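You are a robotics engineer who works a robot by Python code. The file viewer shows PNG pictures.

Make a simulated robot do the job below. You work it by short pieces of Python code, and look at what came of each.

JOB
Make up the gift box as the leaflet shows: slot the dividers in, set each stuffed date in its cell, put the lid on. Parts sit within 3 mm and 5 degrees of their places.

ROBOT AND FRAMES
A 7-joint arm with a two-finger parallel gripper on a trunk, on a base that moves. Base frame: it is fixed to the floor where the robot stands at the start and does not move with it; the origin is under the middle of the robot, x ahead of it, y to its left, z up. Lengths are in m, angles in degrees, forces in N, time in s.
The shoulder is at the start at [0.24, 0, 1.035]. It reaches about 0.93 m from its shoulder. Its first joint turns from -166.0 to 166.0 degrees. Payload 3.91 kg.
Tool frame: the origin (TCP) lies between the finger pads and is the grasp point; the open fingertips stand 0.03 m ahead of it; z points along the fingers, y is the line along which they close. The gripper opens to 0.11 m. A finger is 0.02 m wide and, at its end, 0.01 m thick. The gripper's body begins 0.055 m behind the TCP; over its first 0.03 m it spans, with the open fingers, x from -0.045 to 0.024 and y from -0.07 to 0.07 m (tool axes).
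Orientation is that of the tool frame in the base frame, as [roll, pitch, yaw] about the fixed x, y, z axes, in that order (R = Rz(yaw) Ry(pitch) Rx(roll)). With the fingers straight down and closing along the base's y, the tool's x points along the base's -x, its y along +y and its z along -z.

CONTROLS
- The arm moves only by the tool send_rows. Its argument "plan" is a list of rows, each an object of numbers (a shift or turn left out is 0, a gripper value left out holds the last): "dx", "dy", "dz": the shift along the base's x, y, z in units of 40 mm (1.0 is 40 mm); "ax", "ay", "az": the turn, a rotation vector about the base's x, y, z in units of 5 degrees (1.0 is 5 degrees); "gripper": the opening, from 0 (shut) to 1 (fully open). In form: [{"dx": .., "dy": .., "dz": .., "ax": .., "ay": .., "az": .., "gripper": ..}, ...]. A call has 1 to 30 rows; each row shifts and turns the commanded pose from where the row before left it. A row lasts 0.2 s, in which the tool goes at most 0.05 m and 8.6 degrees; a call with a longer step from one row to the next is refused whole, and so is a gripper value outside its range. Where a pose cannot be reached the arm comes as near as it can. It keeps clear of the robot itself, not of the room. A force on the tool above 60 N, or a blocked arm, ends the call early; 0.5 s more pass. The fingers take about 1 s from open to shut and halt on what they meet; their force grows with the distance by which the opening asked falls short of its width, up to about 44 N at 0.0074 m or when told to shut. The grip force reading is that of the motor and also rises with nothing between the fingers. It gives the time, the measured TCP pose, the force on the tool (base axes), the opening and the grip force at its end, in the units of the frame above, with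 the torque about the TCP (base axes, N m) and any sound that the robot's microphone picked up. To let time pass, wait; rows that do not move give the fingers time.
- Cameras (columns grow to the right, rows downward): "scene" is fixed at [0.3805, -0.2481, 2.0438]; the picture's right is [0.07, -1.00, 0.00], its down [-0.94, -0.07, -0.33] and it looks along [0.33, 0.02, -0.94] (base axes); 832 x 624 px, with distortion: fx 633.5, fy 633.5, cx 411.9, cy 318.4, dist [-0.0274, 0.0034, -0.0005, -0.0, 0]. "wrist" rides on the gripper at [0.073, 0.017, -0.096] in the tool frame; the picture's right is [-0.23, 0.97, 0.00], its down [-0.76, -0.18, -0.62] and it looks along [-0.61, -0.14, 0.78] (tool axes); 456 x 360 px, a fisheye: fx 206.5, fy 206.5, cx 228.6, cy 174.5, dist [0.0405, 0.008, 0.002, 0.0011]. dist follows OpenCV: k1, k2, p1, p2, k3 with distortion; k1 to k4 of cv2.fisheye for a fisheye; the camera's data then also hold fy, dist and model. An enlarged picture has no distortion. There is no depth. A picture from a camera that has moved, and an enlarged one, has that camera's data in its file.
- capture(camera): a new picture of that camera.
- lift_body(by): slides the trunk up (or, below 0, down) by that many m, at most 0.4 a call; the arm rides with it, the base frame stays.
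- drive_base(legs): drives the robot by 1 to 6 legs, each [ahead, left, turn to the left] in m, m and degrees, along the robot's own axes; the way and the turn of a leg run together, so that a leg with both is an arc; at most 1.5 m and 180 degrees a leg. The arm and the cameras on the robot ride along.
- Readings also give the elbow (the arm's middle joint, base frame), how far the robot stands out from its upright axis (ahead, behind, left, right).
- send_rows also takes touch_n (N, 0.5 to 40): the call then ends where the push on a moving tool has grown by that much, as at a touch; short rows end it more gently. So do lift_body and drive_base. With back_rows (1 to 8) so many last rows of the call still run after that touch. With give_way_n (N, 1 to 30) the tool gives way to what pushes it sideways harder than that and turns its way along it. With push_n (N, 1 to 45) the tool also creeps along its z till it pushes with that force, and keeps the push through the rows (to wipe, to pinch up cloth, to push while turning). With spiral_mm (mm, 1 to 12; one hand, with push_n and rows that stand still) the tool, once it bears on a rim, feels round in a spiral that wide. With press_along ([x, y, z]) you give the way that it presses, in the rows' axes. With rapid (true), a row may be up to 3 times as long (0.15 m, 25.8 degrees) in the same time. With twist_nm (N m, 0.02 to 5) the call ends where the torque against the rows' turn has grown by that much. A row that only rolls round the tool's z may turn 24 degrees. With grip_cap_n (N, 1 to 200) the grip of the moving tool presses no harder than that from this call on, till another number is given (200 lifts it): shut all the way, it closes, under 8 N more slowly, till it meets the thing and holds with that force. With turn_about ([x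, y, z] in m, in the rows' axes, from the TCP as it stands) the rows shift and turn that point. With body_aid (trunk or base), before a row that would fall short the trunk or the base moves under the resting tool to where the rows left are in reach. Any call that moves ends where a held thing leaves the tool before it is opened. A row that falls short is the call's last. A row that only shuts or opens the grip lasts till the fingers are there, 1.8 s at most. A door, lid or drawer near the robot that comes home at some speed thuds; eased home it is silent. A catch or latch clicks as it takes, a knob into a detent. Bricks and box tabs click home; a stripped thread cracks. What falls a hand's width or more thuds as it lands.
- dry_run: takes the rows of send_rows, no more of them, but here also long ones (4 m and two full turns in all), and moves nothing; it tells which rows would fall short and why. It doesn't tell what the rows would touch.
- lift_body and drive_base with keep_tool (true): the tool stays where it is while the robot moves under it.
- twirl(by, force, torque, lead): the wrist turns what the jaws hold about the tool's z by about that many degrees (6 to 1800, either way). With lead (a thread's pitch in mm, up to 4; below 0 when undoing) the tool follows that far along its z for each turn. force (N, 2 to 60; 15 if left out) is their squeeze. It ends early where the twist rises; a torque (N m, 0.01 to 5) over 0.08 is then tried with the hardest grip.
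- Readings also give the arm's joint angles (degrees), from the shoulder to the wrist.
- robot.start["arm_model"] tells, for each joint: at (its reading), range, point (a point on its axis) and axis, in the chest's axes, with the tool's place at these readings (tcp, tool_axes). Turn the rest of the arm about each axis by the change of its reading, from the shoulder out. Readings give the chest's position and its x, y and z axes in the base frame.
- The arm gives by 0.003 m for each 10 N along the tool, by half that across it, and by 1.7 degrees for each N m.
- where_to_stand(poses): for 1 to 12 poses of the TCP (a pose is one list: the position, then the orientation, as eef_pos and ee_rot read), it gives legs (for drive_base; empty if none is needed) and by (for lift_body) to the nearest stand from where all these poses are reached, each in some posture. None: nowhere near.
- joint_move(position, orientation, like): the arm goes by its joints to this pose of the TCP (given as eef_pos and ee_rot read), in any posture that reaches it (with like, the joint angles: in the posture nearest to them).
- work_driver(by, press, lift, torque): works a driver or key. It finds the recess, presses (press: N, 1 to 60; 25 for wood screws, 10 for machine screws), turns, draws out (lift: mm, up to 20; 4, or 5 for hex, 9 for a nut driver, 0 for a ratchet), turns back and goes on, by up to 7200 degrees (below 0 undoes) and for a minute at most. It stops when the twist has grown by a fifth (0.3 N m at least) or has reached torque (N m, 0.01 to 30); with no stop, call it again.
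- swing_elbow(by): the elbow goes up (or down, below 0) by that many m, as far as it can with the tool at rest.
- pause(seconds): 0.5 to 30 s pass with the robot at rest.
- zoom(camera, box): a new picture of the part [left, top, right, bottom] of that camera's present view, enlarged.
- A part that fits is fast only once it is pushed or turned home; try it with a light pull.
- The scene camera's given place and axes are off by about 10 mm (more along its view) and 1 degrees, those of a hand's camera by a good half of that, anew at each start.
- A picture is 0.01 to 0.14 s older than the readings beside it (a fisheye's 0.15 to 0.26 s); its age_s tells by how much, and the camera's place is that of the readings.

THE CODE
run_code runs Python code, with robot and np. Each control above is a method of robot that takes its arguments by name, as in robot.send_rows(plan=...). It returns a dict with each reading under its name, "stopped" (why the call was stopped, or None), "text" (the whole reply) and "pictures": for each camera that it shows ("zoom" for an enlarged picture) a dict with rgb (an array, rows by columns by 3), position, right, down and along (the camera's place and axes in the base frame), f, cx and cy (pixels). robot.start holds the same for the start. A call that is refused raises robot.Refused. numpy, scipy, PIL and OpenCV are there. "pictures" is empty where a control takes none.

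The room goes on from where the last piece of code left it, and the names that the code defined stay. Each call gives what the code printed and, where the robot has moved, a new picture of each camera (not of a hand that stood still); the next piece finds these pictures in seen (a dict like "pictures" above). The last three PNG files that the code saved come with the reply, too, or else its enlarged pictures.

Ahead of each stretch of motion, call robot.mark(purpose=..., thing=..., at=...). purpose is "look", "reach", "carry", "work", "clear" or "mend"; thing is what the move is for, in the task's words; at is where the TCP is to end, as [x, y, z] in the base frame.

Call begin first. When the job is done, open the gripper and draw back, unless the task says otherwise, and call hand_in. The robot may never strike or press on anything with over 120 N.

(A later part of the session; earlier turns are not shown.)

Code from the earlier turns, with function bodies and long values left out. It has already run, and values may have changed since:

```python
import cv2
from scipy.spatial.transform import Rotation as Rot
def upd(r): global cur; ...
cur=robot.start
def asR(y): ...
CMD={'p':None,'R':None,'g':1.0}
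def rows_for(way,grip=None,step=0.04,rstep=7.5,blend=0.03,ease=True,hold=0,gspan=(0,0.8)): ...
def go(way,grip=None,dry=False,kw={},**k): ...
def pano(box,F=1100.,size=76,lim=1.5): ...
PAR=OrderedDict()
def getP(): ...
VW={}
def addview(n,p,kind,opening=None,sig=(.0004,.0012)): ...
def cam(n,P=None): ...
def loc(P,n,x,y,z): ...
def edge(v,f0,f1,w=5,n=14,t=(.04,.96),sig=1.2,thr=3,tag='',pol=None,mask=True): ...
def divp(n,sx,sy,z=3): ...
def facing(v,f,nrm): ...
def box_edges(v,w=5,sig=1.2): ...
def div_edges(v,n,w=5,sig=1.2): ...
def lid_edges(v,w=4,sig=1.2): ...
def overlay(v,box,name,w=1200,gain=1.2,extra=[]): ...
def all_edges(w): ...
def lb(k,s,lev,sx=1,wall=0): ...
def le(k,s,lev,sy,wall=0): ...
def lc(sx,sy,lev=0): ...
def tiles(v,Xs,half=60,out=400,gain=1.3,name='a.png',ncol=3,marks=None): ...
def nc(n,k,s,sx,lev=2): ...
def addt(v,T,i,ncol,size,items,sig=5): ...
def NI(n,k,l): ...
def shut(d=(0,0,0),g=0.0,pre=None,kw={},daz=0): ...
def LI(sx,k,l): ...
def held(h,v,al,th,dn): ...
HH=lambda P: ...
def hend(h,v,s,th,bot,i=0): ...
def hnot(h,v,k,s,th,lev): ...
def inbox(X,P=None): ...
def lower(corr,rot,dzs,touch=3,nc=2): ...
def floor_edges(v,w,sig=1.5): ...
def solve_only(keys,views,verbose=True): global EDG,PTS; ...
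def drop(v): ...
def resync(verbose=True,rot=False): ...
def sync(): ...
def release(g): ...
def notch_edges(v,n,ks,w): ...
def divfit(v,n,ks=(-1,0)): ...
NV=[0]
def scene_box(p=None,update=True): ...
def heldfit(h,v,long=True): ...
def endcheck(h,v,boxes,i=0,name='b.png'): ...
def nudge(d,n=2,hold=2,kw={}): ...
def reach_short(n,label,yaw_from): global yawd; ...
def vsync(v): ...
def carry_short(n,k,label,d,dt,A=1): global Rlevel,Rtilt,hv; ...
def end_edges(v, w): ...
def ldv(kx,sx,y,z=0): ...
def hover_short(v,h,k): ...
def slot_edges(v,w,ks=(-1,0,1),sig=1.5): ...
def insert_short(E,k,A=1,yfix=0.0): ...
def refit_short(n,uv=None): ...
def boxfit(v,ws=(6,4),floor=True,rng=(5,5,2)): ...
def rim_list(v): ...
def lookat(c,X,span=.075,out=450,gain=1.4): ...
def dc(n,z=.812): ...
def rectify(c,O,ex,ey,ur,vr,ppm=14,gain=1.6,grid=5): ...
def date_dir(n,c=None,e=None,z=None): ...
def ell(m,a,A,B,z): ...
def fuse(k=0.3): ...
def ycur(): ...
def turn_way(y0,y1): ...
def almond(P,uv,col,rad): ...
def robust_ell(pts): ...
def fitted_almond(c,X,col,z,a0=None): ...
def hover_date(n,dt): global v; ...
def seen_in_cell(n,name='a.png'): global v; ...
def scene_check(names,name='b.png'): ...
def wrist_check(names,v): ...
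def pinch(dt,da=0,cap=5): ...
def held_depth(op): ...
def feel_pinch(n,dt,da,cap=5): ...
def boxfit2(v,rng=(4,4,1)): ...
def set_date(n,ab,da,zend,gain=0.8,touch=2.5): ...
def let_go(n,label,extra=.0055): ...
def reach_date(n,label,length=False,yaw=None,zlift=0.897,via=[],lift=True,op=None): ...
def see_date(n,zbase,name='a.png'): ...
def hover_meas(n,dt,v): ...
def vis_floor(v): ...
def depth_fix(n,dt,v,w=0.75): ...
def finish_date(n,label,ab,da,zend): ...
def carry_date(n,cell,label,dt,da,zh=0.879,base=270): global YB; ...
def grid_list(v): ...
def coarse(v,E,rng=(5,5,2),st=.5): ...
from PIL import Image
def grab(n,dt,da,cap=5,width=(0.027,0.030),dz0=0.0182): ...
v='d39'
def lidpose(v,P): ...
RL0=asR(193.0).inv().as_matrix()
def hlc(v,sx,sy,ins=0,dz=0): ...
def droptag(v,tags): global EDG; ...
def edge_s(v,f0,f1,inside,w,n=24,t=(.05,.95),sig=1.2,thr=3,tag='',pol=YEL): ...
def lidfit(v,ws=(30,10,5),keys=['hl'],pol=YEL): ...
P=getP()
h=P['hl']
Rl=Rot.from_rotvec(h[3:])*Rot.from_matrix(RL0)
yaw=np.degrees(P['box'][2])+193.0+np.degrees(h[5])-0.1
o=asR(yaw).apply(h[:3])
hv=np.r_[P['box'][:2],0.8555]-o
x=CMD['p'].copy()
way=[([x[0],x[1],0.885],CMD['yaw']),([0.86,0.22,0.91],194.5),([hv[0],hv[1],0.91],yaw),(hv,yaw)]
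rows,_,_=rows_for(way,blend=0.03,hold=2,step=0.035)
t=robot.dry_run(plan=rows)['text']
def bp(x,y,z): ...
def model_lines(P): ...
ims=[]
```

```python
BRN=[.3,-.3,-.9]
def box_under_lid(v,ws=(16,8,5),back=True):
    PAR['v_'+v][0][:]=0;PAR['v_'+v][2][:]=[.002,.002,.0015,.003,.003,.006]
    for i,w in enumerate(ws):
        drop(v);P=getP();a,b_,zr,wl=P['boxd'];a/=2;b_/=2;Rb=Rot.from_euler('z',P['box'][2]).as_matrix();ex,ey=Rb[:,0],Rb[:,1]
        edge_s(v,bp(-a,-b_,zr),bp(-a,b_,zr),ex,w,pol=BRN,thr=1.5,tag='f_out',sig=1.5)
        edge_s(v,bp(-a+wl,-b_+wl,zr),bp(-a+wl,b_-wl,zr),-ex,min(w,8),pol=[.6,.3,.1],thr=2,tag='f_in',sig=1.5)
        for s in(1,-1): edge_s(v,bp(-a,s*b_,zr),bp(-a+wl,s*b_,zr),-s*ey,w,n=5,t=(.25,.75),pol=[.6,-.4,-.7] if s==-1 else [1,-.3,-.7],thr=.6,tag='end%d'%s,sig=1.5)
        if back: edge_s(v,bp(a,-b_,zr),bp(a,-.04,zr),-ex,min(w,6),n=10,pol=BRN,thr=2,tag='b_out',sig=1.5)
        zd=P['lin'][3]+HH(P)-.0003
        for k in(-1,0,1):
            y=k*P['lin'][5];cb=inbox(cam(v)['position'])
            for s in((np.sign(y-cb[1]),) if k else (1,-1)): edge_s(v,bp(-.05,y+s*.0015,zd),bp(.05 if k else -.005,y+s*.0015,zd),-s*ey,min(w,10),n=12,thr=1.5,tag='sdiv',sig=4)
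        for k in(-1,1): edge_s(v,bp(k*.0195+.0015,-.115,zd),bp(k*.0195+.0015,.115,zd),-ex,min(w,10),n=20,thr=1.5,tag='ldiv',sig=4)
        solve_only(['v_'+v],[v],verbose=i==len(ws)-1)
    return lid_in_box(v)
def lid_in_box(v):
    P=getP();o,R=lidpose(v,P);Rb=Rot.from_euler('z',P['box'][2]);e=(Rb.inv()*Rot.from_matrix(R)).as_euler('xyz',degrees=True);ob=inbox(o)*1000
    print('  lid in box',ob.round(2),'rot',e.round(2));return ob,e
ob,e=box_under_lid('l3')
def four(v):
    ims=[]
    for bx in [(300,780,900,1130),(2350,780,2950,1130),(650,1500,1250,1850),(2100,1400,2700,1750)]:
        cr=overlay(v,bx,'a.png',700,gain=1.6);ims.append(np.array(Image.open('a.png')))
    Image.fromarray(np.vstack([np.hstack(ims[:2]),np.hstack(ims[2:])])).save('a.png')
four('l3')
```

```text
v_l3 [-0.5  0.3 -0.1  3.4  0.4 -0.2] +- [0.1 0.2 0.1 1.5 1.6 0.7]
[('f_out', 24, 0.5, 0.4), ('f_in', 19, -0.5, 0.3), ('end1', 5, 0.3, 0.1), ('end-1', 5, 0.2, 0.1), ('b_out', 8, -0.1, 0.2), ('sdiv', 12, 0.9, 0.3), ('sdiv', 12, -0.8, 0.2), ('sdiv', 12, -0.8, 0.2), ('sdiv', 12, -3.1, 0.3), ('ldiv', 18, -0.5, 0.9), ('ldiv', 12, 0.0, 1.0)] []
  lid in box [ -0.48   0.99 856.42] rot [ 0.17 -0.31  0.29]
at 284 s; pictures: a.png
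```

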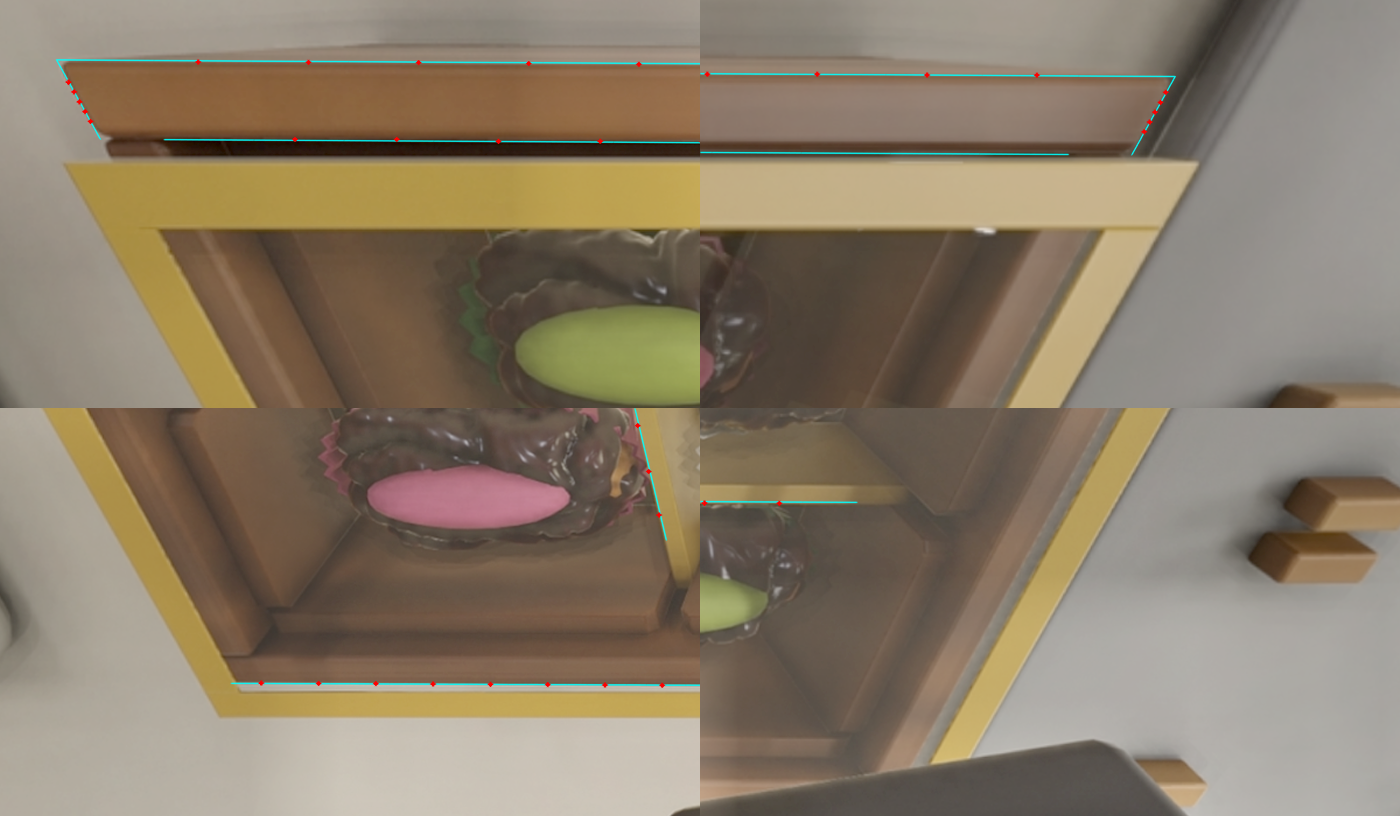

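```python
def lidmove(corr,dyaw,dzs,touch=3.,tilt=(0,0)):
    Rb=Rot.from_euler('z',getP()['box'][2]);d=Rb.apply([corr[0],corr[1],0]);k=min(2,len(dzs));rv=Rb.apply([tilt[0],tilt[1],dyaw])
    rows=[dict(dx=d[0]/40/k*(i<k),dy=d[1]/40/k*(i<k),dz=-z/40,ax=rv[0]/5/k*(i<k),ay=rv[1]/5/k*(i<k),az=rv[2]/5/k*(i<k)) for i,z in enumerate(dzs)]+[dict(dx=0.)]*3
    rows=[{a:float(b) for a,b in q.items()} for q in rows]
    r=upd(robot.send_rows(plan=rows,touch_n=touch));print('  mean force',r.get('mean force'))
    CMD['p']=CMD['p']+np.array([d[0],d[1],-sum(dzs)])/1000;CMD['R']=Rot.from_rotvec(np.radians(rv))*CMD['R'];CMD['yaw']+=dyaw;return r
def lidlook(ws=(12,8,5),back=True):
    global v
    NV[0]+=1;v='l%d'%NV[0];addview(v,pano([45,30,415,215]),'w',cur['opening'],sig=(.001,.0015));lidfit(v,ws=(8,4));o=box_under_lid(v,ws,back);four(v);return o
r=lidmove((0.45,-0.8),-0.3,[2.5,3,2.2,1.0])
ob,e=lidlook()
```

```text
t 285.4 pos [0.7678, -0.1179, 0.8802] rot [-179.9, 0.3, -169.6] F [0.4, -0.3, -2.4] M [0.01, -0.01, 0.02] open 0.0179 gf 25.7 stop None
  q [-23.1, 96.7, 85.3, 119.2, 82.1, 90.7, 73.3] base [0.1904, 0.1351, 0.3] chest [0.329, 0.1353, 1.0297] {}
  mean force [0.02, -0.02, -1.76]
hl [ 1.6 -0.2 33.8 -0.2 -2.2  3.3] +- [0.1 0.3 0.1 2.1 2.3 0.7]
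[('lido', 5, -0.3, 0.2), ('lidi', 6, 0.3, 0.2), ('lido', 24, -0.6, 0.1), ('lidi', 24, 0.6, 0.1), ('lido', 24, -0.3, 0.4), ('lidi', 24, 0.3, 0.4), ('lido', 15, -0.7, 0.2), ('lidi', 16, 0.8, 0.5)] []
  lid [ 0.7667 -0.1184  0.8471] [-0.02 -0.41 -2.76]
v_l50 [-0.8 -0.4 -0.5  3.   0.3  1.2] +- [0.1 0.2 0.1 1.3 1.5 0.7]
[('f_out', 24, 0.7, 0.7), ('f_in', 14, -0.7, 1.1), ('end1', 5, 0.2, 0.1), ('end-1', 5, 0.2, 0.0), ('b_out', 6, -0.1, 0.1), ('sdiv', 12, 1.0, 0.2), ('sdiv', 12, -0.7, 0.2), ('sdiv', 12, -0.7, 0.2), ('sdiv', 12, -3.3, 0.3), ('ldiv', 18, -0.4, 0.8), ('ldiv', 10, 0.2, 1.1)] []
  lid in box [  0.03  -0.72 846.62] rot [ 0.15 -0.38 -0.22]
at 285 s; pictures: scene, wrist, a.png
```

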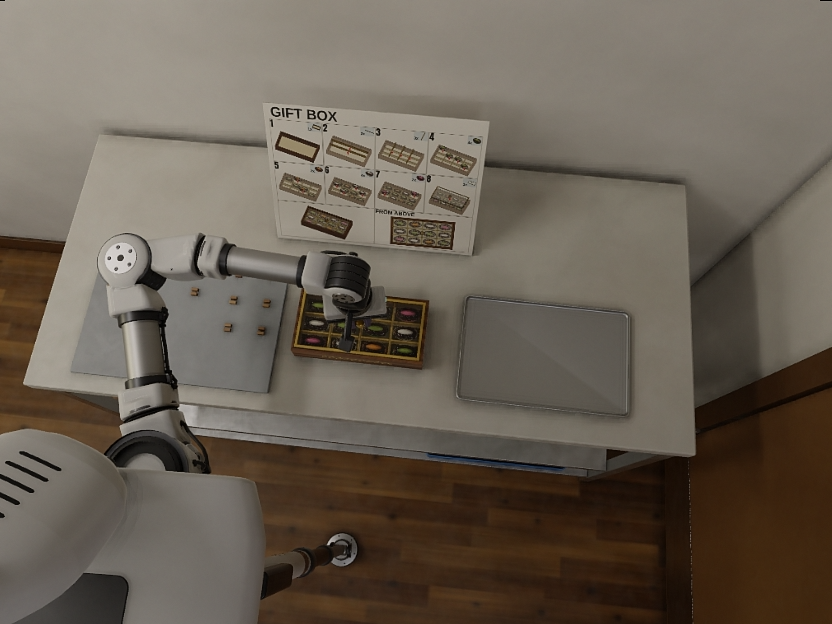

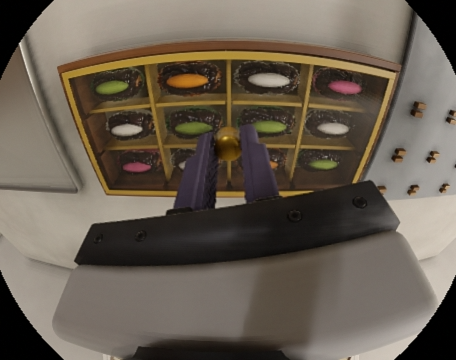

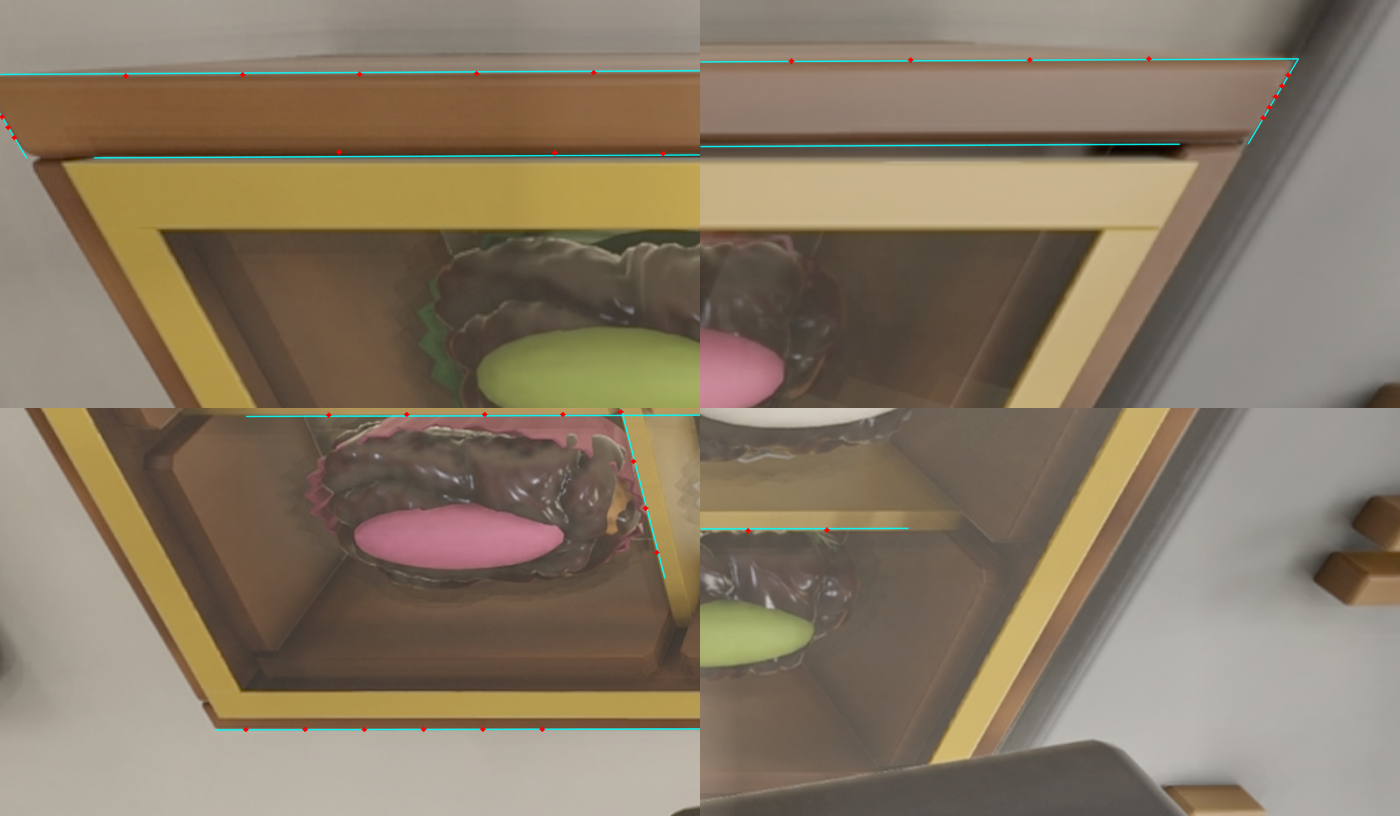

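```python
def box_under_lid(v,ws=(16,8,5),back=True,sides=True,fin=False):
    PAR['v_'+v][0][:]=0;PAR['v_'+v][2][:]=[.002,.002,.0015,.003,.003,.006]
    for i,w in enumerate(ws):
        drop(v);P=getP();a,b_,zr,wl=P['boxd'];a/=2;b_/=2;Rb=Rot.from_euler('z',P['box'][2]).as_matrix();ex,ey=Rb[:,0],Rb[:,1]
        edge_s(v,bp(-a,-b_,zr),bp(-a,b_,zr),ex,w,pol=BRN,thr=1.5,tag='f_out',sig=1.5)
        if fin: edge_s(v,bp(-a+wl,-b_+wl,zr),bp(-a+wl,b_-wl,zr),-ex,min(w,5),pol=[.6,.3,.1],thr=2,tag='f_in',sig=1.5)
        for s in(1,-1):
            pol=[.6,-.6,-.7]
            edge_s(v,bp(-a,s*b_,zr),bp(-a+wl,s*b_,zr),-s*ey,w,n=5,t=(.25,.75),pol=[.6,-.4,-.7] if s==-1 else [1,-.3,-.7],thr=.6,tag='end%d'%s,sig=1.5)
            if sides: edge_s(v,bp(-a+wl,s*b_,zr),bp(a,s*b_,zr),-s*ey,min(w,7),pol=[.6,-.4,-.7] if s==-1 else [1,-.3,-.7],thr=.8,tag='side%d'%s,sig=1.5)
        if back: edge_s(v,bp(a,-b_,zr),bp(a,-.04,zr),-ex,min(w,6),n=10,pol=BRN,thr=2,tag='b_out',sig=1.5)
        zd=P['lin'][3]+HH(P)-.0003
        for k in(-1,0,1):
            y=k*P['lin'][5];cb=inbox(cam(v)['position'])
            for s in((np.sign(y-cb[1]),) if k else (1,-1)): edge_s(v,bp(-.05,y+s*.0015,zd),bp(.05 if k else -.005,y+s*.0015,zd),-s*ey,min(w,10),n=12,thr=1.5,tag='sdiv',sig=5)
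        for k in(-1,1): edge_s(v,bp(k*.0195+.0015,-.115,zd),bp(k*.0195+.0015,.115,zd),-ex,min(w,10),n=20,thr=1.5,tag='ldiv',sig=4)
        solve_only(['v_'+v],[v],verbose=i==len(ws)-1)
    return lid_in_box(v)
def four(v):
    ims=[]
    for bx in [(250,780,850,1130),(2400,780,3000,1130),(650,1500,1250,1850),(2100,1400,2700,1750)]:
        cr=overlay(v,bx,'a.png',700,gain=1.6);ims.append(np.array(Image.open('a.png')))
    Image.fromarray(np.vstack([np.hstack(ims[:2]),np.hstack(ims[2:])])).save('a.png')
def corners(v):
    P=getP();o=[]
    for sx,sy in[(-1,-1),(-1,1),(1,1),(1,-1)]:
        q=inbox(hlc(v,sx,sy,0,-.0034)(P))*1000;o.append((sx,sy,round(60.75-sx*q[0],2),round(124.35-sy*q[1],2),round(q[2]-842.5,2)))
    print('  corner gaps x,y, height over rim',[tuple(float(t) for t in q) for q in o])
ob,e=box_under_lid(v,(12,8,5));corners(v);four(v)
```

```text
v_l50 [-0.9 -0.3 -0.5  2.3  0.   0.5] +- [0.1 0.2 0.1 1.4 1.3 0.7]
[('f_out', 24, 0.1, 0.3), ('end1', 5, 0.2, 0.1), ('side1', 15, -0.1, 0.1), ('end-1', 5, 0.1, 0.0), ('side-1', 24, 0.1, 0.1), ('b_out', 6, -0.1, 0.1), ('sdiv', 12, 0.9, 0.3), ('sdiv', 12, -1.1, 0.2), ('sdiv', 12, -1.1, 0.2), ('sdiv', 12, -3.4, 0.4), ('ldiv', 18, -0.7, 1.0), ('ldiv', 10, 0.1, 1.2)] []
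  lid in box [ -0.02  -0.68 846.63] rot [ 0.11 -0.4  -0.26]
  corner gaps x,y, height over rim [(-1.0, -1.0, -0.09, 0.22, 0.08), (-1.0, 1.0, 1.03, 1.01, 0.54), (1.0, 1.0, -0.09, 1.56, 1.39), (1.0, -1.0, 1.03, -0.33, 0.92)]
at 285 s; pictures: a.png
```

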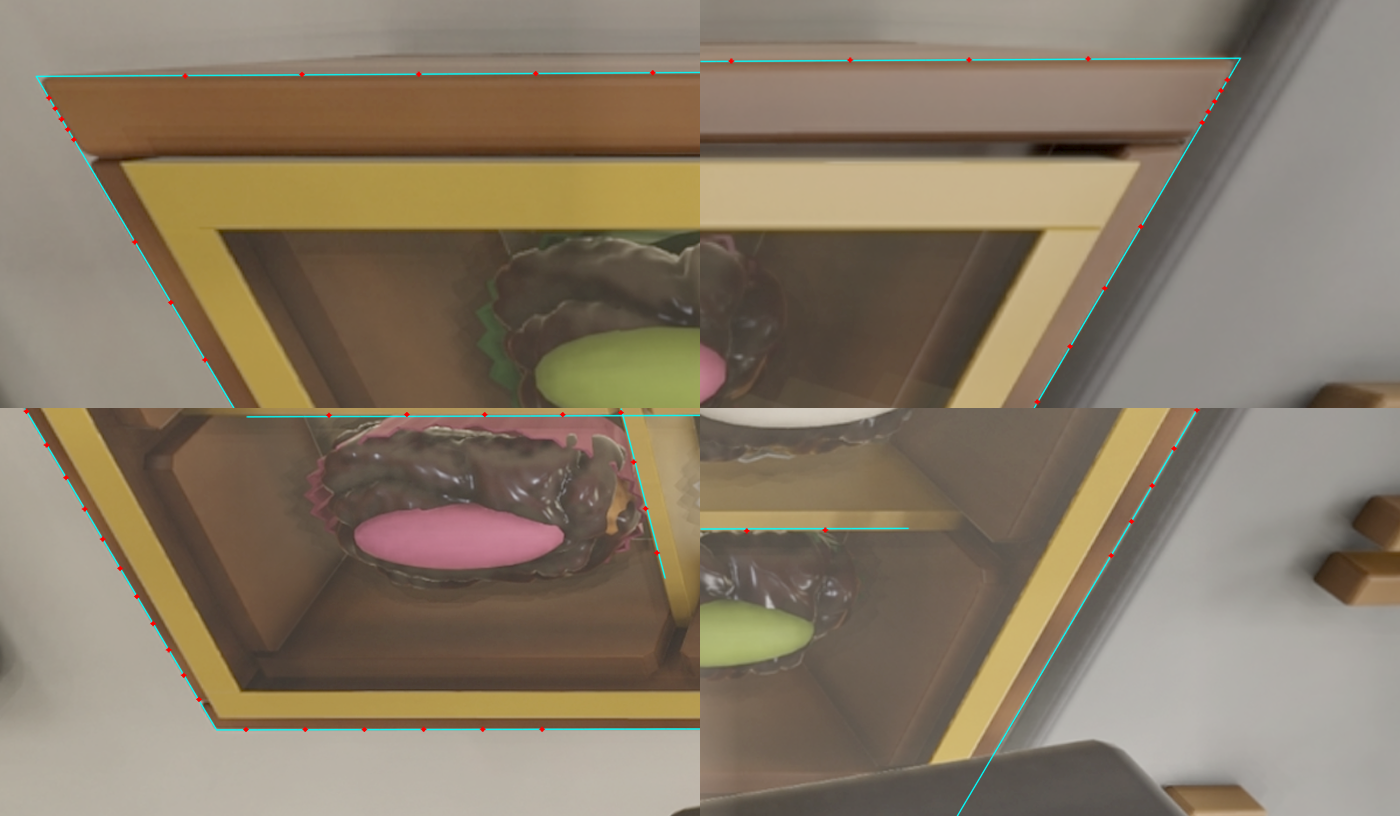

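```python
r=lidmove((0.0,0.45),0.16,[0.0])
ob,e=lidlook();corners(v)
```

```text
t 286.4 pos [0.7679, -0.1178, 0.8802] rot [-179.9, 0.3, -169.6] F [-0.3, -0.5, -1.5] M [0.02, 0.0, -0.02] open 0.0179 gf 26.0 stop None
  q [-23.1, 96.7, 85.3, 119.2, 82.1, 90.7, 73.3] base [0.1904, 0.1351, 0.3] chest [0.329, 0.1353, 1.0297] {}
  mean force [0.01, 0.08, -1.22]
hl [ 1.6 -0.2 33.8 -0.2 -2.2  3.3] +- [0.1 0.3 0.1 2.1 2.3 0.7]
[('lido', 5, -0.3, 0.2), ('lidi', 6, 0.3, 0.2), ('lido', 24, -0.6, 0.1), ('lidi', 24, 0.6, 0.1), ('lido', 24, -0.3, 0.4), ('lidi', 24, 0.3, 0.4), ('lido', 15, -0.7, 0.2), ('lidi', 16, 0.8, 0.4)] []
  lid [ 0.7668 -0.1184  0.8472] [-0.02 -0.41 -2.76]
v_l51 [-0.9 -0.3 -0.5  2.4  0.   0.5] +- [0.1 0.2 0.1 1.4 1.3 0.7]
[('f_out', 24, 0.1, 0.2), ('end1', 5, 0.2, 0.1), ('side1', 15, -0.1, 0.1), ('end-1', 5, 0.1, 0.0), ('side-1', 24, 0.0, 0.1), ('b_out', 6, -0.1, 0.1), ('sdiv', 12, 0.9, 0.3), ('sdiv', 12, -1.1, 0.2), ('sdiv', 12, -1.0, 0.1), ('sdiv', 12, -3.4, 0.4), ('ldiv', 18, -0.7, 1.0), ('ldiv', 10, 0.1, 1.1)] []
  lid in box [  0.04  -0.65 846.72] rot [ 0.11 -0.4  -0.25]
  corner gaps x,y, height over rim [(-1.0, -1.0, -0.01, 0.23, 0.15), (-1.0, 1.0, 1.08, 0.99, 0.65), (1.0, 1.0, -0.15, 1.53, 1.49), (1.0, -1.0, 0.95, -0.3, 1.0)]
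at 286 s; pictures: scene, wrist, a.png
```

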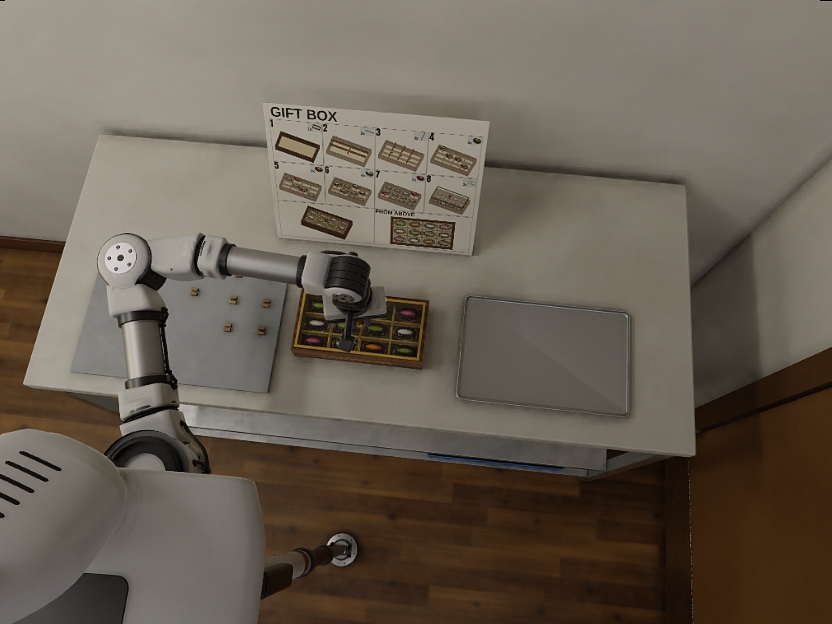

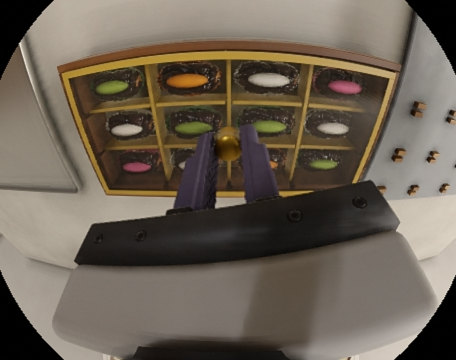

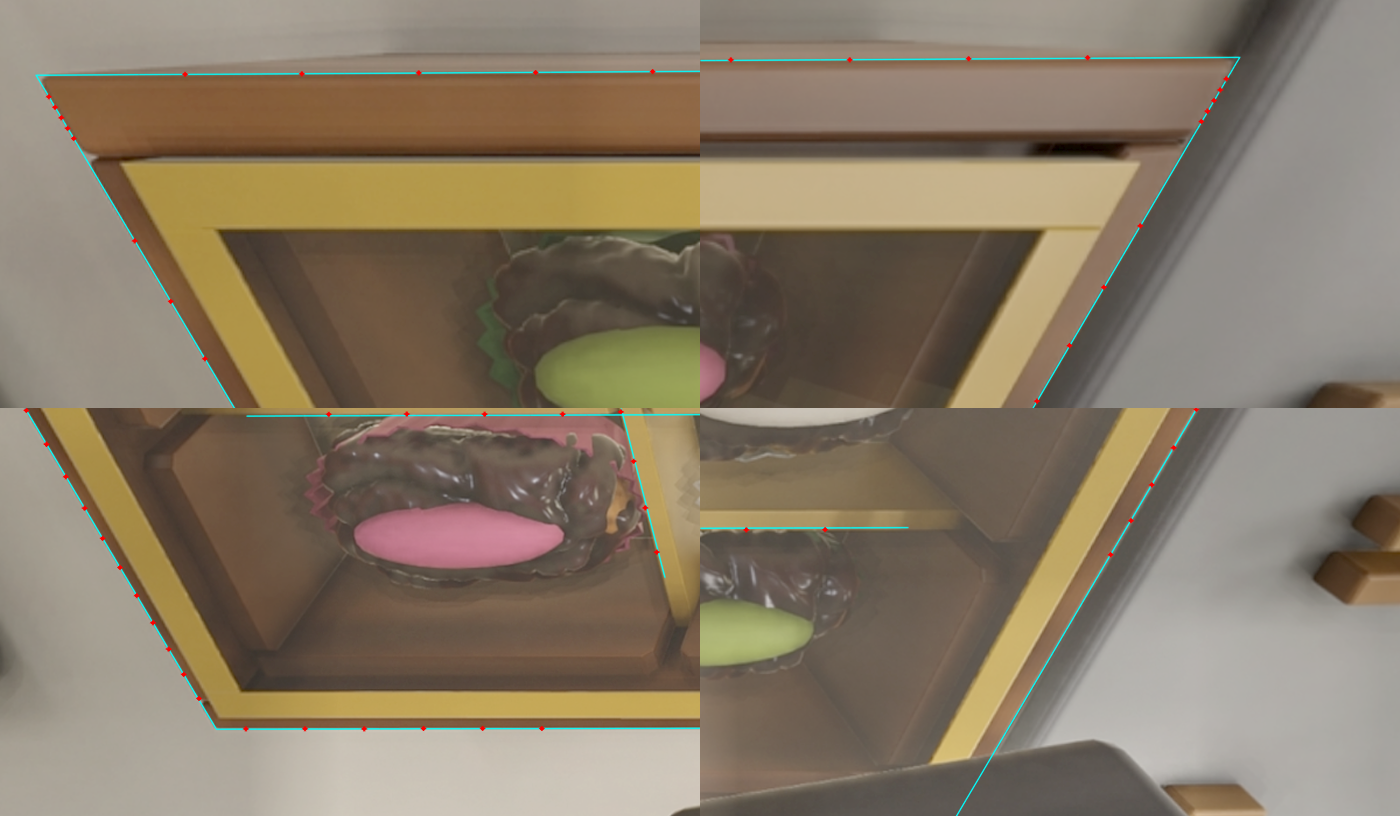

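```python
r=lidmove((0.0,0.3),0.1,[0.5,1.0,1.5],touch=3.)
ob,e=lidlook();corners(v)
```

```text
t 287.8 pos [0.7679, -0.1162, 0.877] rot [-179.9, 0.2, -169.6] F [-0.4, -0.2, -1.4] M [0.01, 0.0, -0.01] open 0.0179 gf 26.2 stop None
  q [-23.2, 96.6, 85.6, 119.4, 82.4, 90.6, 73.3] base [0.1904, 0.1351, 0.3] chest [0.329, 0.1353, 1.0297] {}
  mean force [0.15, -0.25, -1.89]
hl [ 1.6 -0.2 33.8 -0.1 -1.9  3.2] +- [0.1 0.3 0.1 2.1 2.3 0.7]
[('lido', 5, -0.3, 0.2), ('lidi', 6, 0.3, 0.2), ('lido', 24, -0.6, 0.1), ('lidi', 24, 0.6, 0.2), ('lido', 24, -0.3, 0.3), ('lidi', 24, 0.3, 0.4), ('lido', 15, -0.7, 0.1), ('lidi', 16, 0.7, 0.4)] []
  lid [ 0.7672 -0.1181  0.8437] [-0.04 -0.47 -2.72]
v_l52 [ 0.1 -0.4  0.2  6.2  5.5 -1. ] +- [0.1 0.2 0.1 1.4 1.3 0.8]
[('f_out', 21, -0.9, 1.5), ('end1', 5, -0.2, 0.8), ('side1', 15, 0.7, 0.7), ('end-1', 5, -0.2, 0.4), ('side-1', 24, -0.7, 0.4), ('b_out', 5, 1.2, 0.4), ('sdiv', 12, 2.5, 0.2), ('sdiv', 12, 1.6, 0.1), ('sdiv', 12, 1.5, 0.2), ('sdiv', 12, -1.0, 0.8), ('ldiv', 3, 4.6, 0.2), ('ldiv', 6, 3.3, 0.8)] []
  lid in box [  1.31  -0.34 843.93] rot [ 0.3  -0.14 -0.3 ]
  corner gaps x,y, height over rim [(-1.0, -1.0, 1.13, 0.61, -2.76), (-1.0, 1.0, 2.44, 0.62, -1.48), (1.0, 1.0, -1.51, 1.26, -1.19), (1.0, -1.0, -0.2, -0.02, -2.47)]
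at 288 s; pictures: scene, wrist, a.png
```

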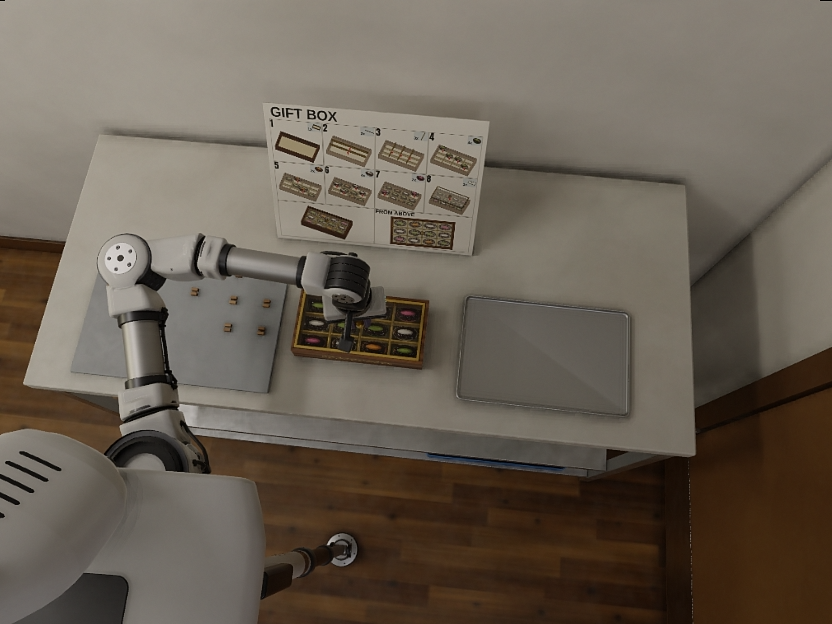

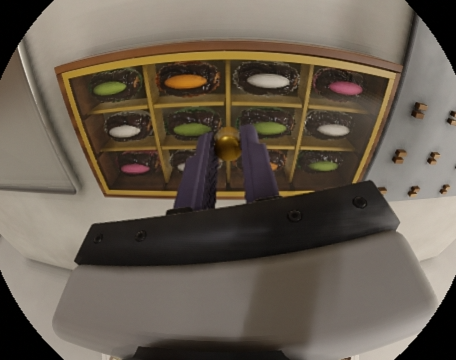

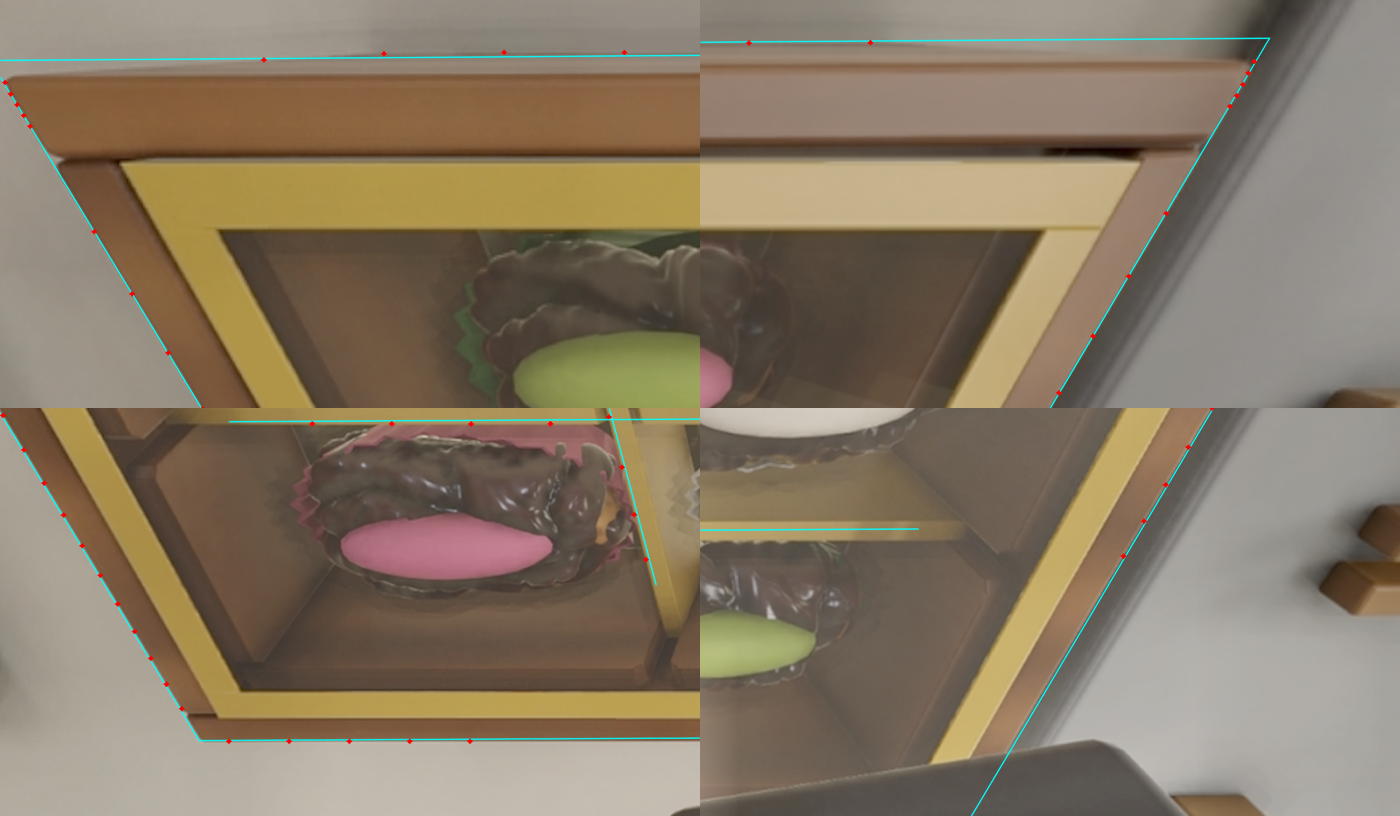

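```python
x,R=VW[v]['tcp'];VW[v]['tcp']=(x+np.array([-.0009,-.0002,-.0005]),R)
ob,e=box_under_lid(v,(6,5,4));corners(v)
robot.mark(purpose='work',thing='lid',at=[0.7674,-0.1174,0.8735])
r=lidmove((0.0,0.0),0.0,[1.5,1.2,1.0,0.8,0.7],touch=4.)
print(r['text'])
```

```text
v_l52 [-0.4  0.4  0.9  2.9  1.5  0.8] +- [0.1 0.2 0.1 1.3 1.3 0.7]
[('f_out', 24, 0.1, 0.2), ('end1', 5, 0.2, 0.1), ('side1', 15, -0.0, 0.1), ('end-1', 5, 0.0, 0.0), ('side-1', 24, 0.1, 0.1), ('b_out', 5, -0.1, 0.1), ('sdiv', 12, 1.1, 0.4), ('sdiv', 12, -1.0, 0.1), ('sdiv', 12, -1.0, 0.2), ('sdiv', 12, -3.4, 0.4), ('ldiv', 18, -0.7, 1.0), ('ldiv', 11, -0.0, 1.2)] []
  lid in box [ -0.02   0.1  844.12] rot [ 0.12 -0.37 -0.2 ]
  corner gaps x,y, height over rim [(-1.0, -1.0, 0.03, 0.94, -2.43), (-1.0, 1.0, 0.91, 0.29, -1.91), (1.0, 1.0, 0.03, 0.72, -1.12), (1.0, -1.0, 0.91, 0.51, -1.64)]
t 289.4 pos [0.768, -0.1175, 0.8742] rot [180.0, 0.2, -169.7] F [-0.3, 0.8, 0.5] M [0.11, 0.01, 0.01] open 0.0179 gf 25.9 stop stopped in row 6: the force on the tool changed by as much as was asked; the commanded pose now lies on the row's line, as far along as the tool got
  q [-23.1, 96.4, 85.9, 119.3, 82.6, 90.4, 73.4] base [0.1904, 0.1351, 0.3] chest [0.3289, 0.1353, 1.0297] {}
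  mean force None
time_s: 289.4
eef_pos: [0.768, -0.1175, 0.8742]
ee_rot: [180.0, 0.2, -169.7]
force: [-0.3, 0.8, 0.5]
moment: [0.11, 0.01, 0.01]
opening: 0.0179
grip_force: 25.9
joint angles: [-23.1, 96.4, 85.9, 119.3, 82.6, 90.4, 73.4]
elbow: [0.7723, 0.2435, 1.0736]
joints allow a turn about the tool's z of: [100.0, -250.0]
trunk travel left (down, up): [-0.545, 0.137]
robot x, y, heading: [0.1904, 0.1351, 0.3]
stands out: [0.655, 0.34, 0.34, 0.34]
chest position: [0.3289, 0.1353, 1.0297]
chest axes: [[1.0, 0.003, 0.0], [-0.003, 1.0, 0.0], [0.0, 0.0, 1.0]]
stopped in row 6: the force on the tool changed by as much as was asked; the commanded pose now lies on the row's line, as far along as the tool got
at 289 s; pictures: scene, wrist
```

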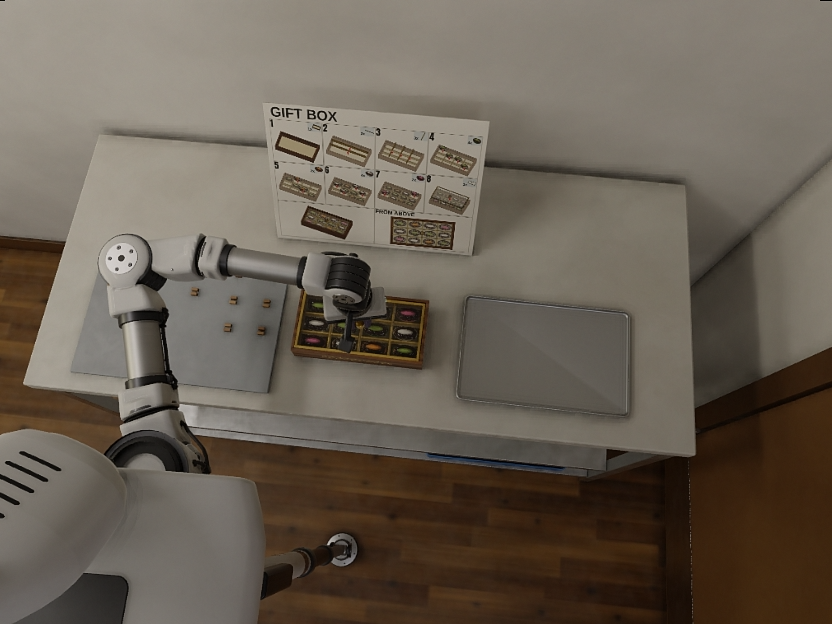

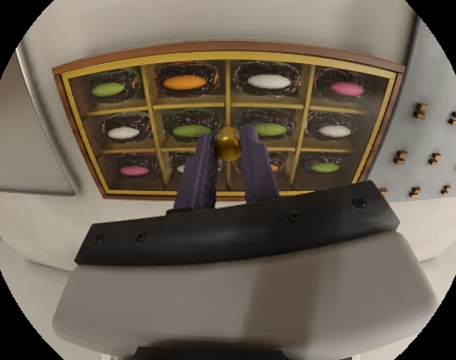

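```python
r=upd(robot.send_rows(plan=[dict(dx=0.)]*6,push_n=10));print(r['text'])
NV[0]+=1;v='l%d'%NV[0];addview(v,pano([45,30,415,215]),'w',cur['opening'],sig=(.001,.0015));lidfit(v,ws=(10,4))
P=getP();x,R=VW[v]['tcp'];o,_=lidpose(v,P);VW[v]['tcp']=(x+np.r_[P['box'][:2]-o[:2],0.8406-o[2]],R)
ob,e=box_under_lid(v,(8,5,4));corners(v);four(v)
```

```text
t 290.9 pos [0.7679, -0.1175, 0.8742] rot [180.0, 0.2, -169.7] F [0.8, -0.1, 6.9] M [0.12, 0.09, -0.02] open 0.0179 gf 25.6 stop None
  q [-23.1, 96.4, 86.0, 119.2, 82.7, 90.4, 73.4] base [0.1904, 0.1351, 0.3] chest [0.3287, 0.1355, 1.0298] {}
time_s: 290.9
eef_pos: [0.7679, -0.1175, 0.8742]
ee_rot: [180.0, 0.2, -169.7]
force: [0.8, -0.1, 6.9]
mean force: [0.64, 0.03, 6.66]
moment: [0.12, 0.09, -0.02]
opening: 0.0179
grip_force: 25.6
joint angles: [-23.1, 96.4, 86.0, 119.2, 82.7, 90.4, 73.4]
elbow: [0.7729, 0.2477, 1.0733]
joints allow a turn about the tool's z of: [100.0, -250.0]
trunk travel left (down, up): [-0.545, 0.137]
robot x, y, heading: [0.1904, 0.1351, 0.3]
stands out: [0.655, 0.34, 0.34, 0.34]
chest position: [0.3287, 0.1355, 1.0298]
chest axes: [[1.0, 0.0031, 0.0004], [-0.0031, 1.0, -0.0002], [-0.0004, 0.0002, 1.0]]
hl [ 1.7 -0.3 33.7 -2.2  3.1  2.8] +- [0.1 0.3 0.1 2.1 2.3 0.7]
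[('lido', 5, -0.5, 0.1), ('lidi', 6, 0.6, 0.2), ('lido', 24, -0.8, 0.1), ('lidi', 24, 0.8, 0.1), ('lido', 24, -0.2, 0.4), ('lidi', 24, 0.3, 0.4), ('lido', 15, -0.8, 0.0), ('lidi', 16, 0.8, 0.3)] []
  lid [ 0.7669 -0.1173  0.8397] [ 0.08  0.02 -2.74]
v_l53 [-0.  -0.1  0.3  0.3 -1.   0.5] +- [0.1 0.2 0.2 2.2 1.4 0.7]
[('f_out', 24, 0.2, 0.3), ('end-1', 5, -0.0, 0.1), ('side-1', 24, 0.2, 0.1), ('b_out', 3, -0.1, 0.2), ('sdiv', 12, 0.9, 0.4), ('sdiv', 12, -0.4, 0.1), ('sdiv', 12, -0.5, 0.2), ('sdiv', 11, -1.2, 0.1), ('ldiv', 18, -1.6, 0.5), ('ldiv', 10, -1.1, 0.4)] []
  lid in box [  0.02  -0.11 840.92] rot [ 0.1  -0.03 -0.24]
  corner gaps x,y, height over rim [(-1.0, -1.0, -0.02, 0.76, -5.22), (-1.0, 1.0, 1.0, 0.47, -4.8), (1.0, 1.0, -0.07, 0.97, -4.73), (1.0, -1.0, 0.95, 0.26, -5.15)]
at 291 s; pictures: scene, wrist, a.png
```

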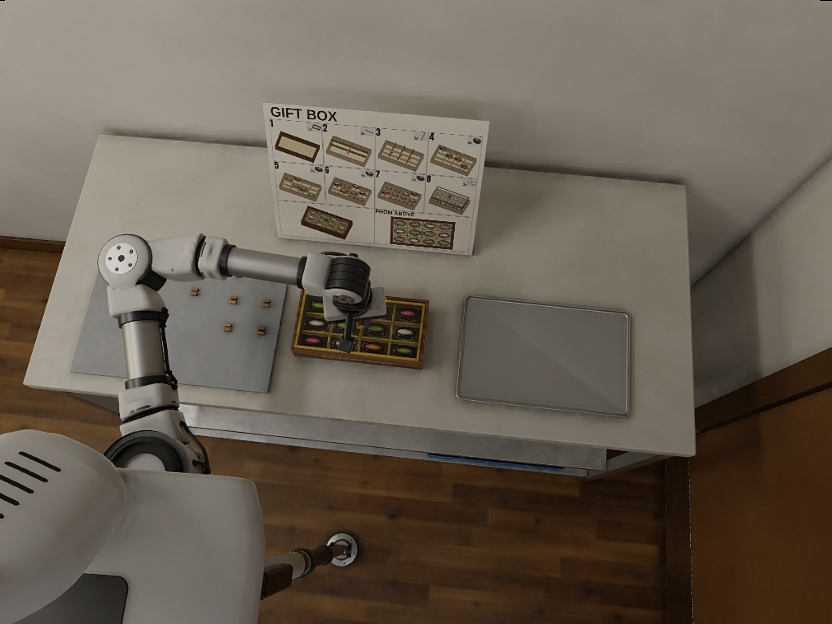

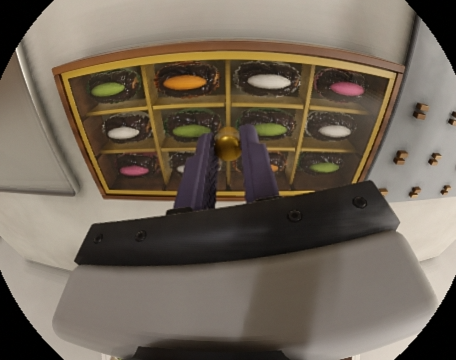

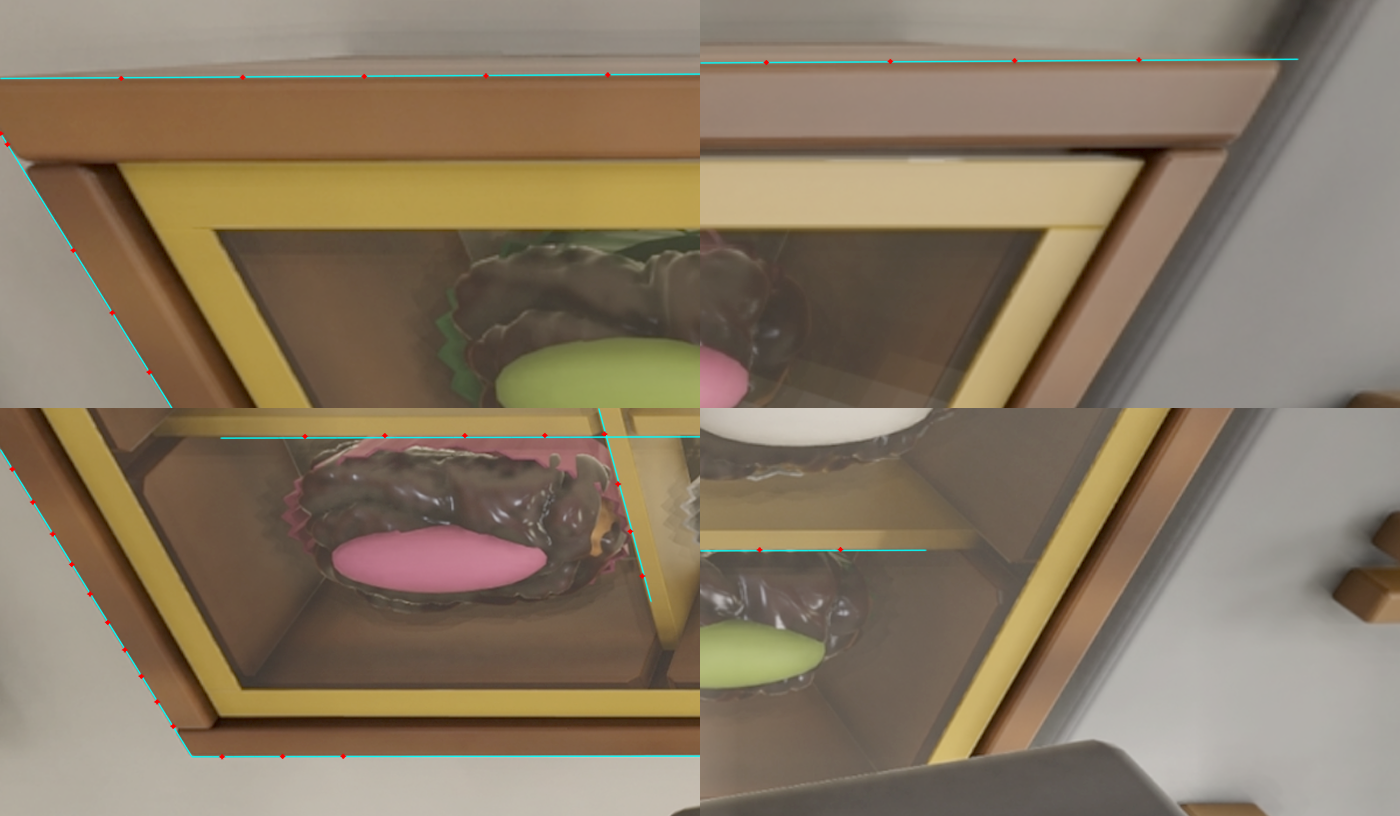

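```python
robot.mark(purpose='clear',thing='lid',at=[0.72,0.12,0.99])
r=upd(robot.send_rows(plan=[dict(dz=1.8/40),dict(gripper=0.4),dict(dx=0.)]))
assert r['opening']>0.03 and not r['stopped']
CMD['p']=np.array(r['eef_pos']);CMD['g']=0.4;x=CMD['p'].copy()
way=[([x[0],x[1],0.935],CMD['yaw']),([0.72,0.12,0.99],CMD['yaw'])]
rows,_,_=rows_for(way,blend=0.025);t=robot.dry_run(plan=rows)['text'];print(t)
if 'every row' in t: go(way,grip=1.0,blend=0.025,gspan=(0.3,0.8),hold=2)
b,offs=scene_check(['G1','G2','G3','G4','O1','O2','W1','W2','W3','W4','P1','P2'])
z=robot.zoom(camera='scene',box=[285,275,440,391])['pictures']['zoom'];Image.fromarray(cv2.resize((255*(z['rgb']/255.)**(1/1.3)).astype(np.uint8),None,fx=1.5,fy=1.5,interpolation=cv2.INTER_CUBIC)).save('a.png')
```

```text
t 291.9 pos [0.7673, -0.1168, 0.8717] rot [180.0, 0.2, -169.7] F [-0.1, 0.2, 0.4] M [0.0, 0.01, -0.01] open 0.0441 gf 0.1 stop None
  q [-23.1, 96.3, 86.2, 119.3, 82.9, 90.3, 73.4] base [0.1904, 0.1351, 0.3] chest [0.329, 0.1353, 1.0297] {}
every row is in reach
t 294.4 pos [0.7214, 0.1206, 0.9912] rot [-179.8, 0.2, -169.7] F [-0.4, 0.1, -0.4] M [-0.01, -0.03, 0.01] open 0.11 gf 0.0 stop None
  q [-69.5, 103.6, 63.5, 136.1, 61.5, 97.3, 98.1] base [0.1905, 0.1351, 0.3] chest [0.3292, 0.1348, 1.0313] {}
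  err mm [1.4 0.6 1.2] deg [-0.16 -0.23 -0.28]
box [ 766.3 -118.1  -45.8] moved [ 0.5 -0.1 -2.6]
  G1 off cell [-2.  -0.9] turn 0.1 size [10.8 31.1]
  G2 off cell [0.9 0.9] turn 0.1 size [10.8 31.1]
  G3 off cell [-0.3  0.9] turn -0.1 size [10.7 31.3]
  G4 off cell [-0.4 -2.5] turn 0.2 size [10.5 31.1]
  O1 off cell [-0.7 -1.3] turn -0.9 size [10.9 31.2]
  O2 off cell [ 0.6 -0.6] turn -0.1 size [10.7 31.3]
  W1 off cell [-0.  -1.2] turn -0.9 size [10.8 31.3]
  W2 off cell [ 0.3 -1.4] turn -0.5 size [10.6 31.3]
  W3 off cell [-0.4  1.4] turn 0.6 size [10.8 31.2]
  W4 off cell [-1.3 -1.1] turn -0.2 size [10.7 31.2]
  P1 off cell [1.3 0.3] turn -0.1 size [10.7 31.3]
  P2 off cell [0.3 0.6] turn 0.5 size [10.6 31.2]
at 294 s; pictures: scene, wrist, b.png, a.png
```

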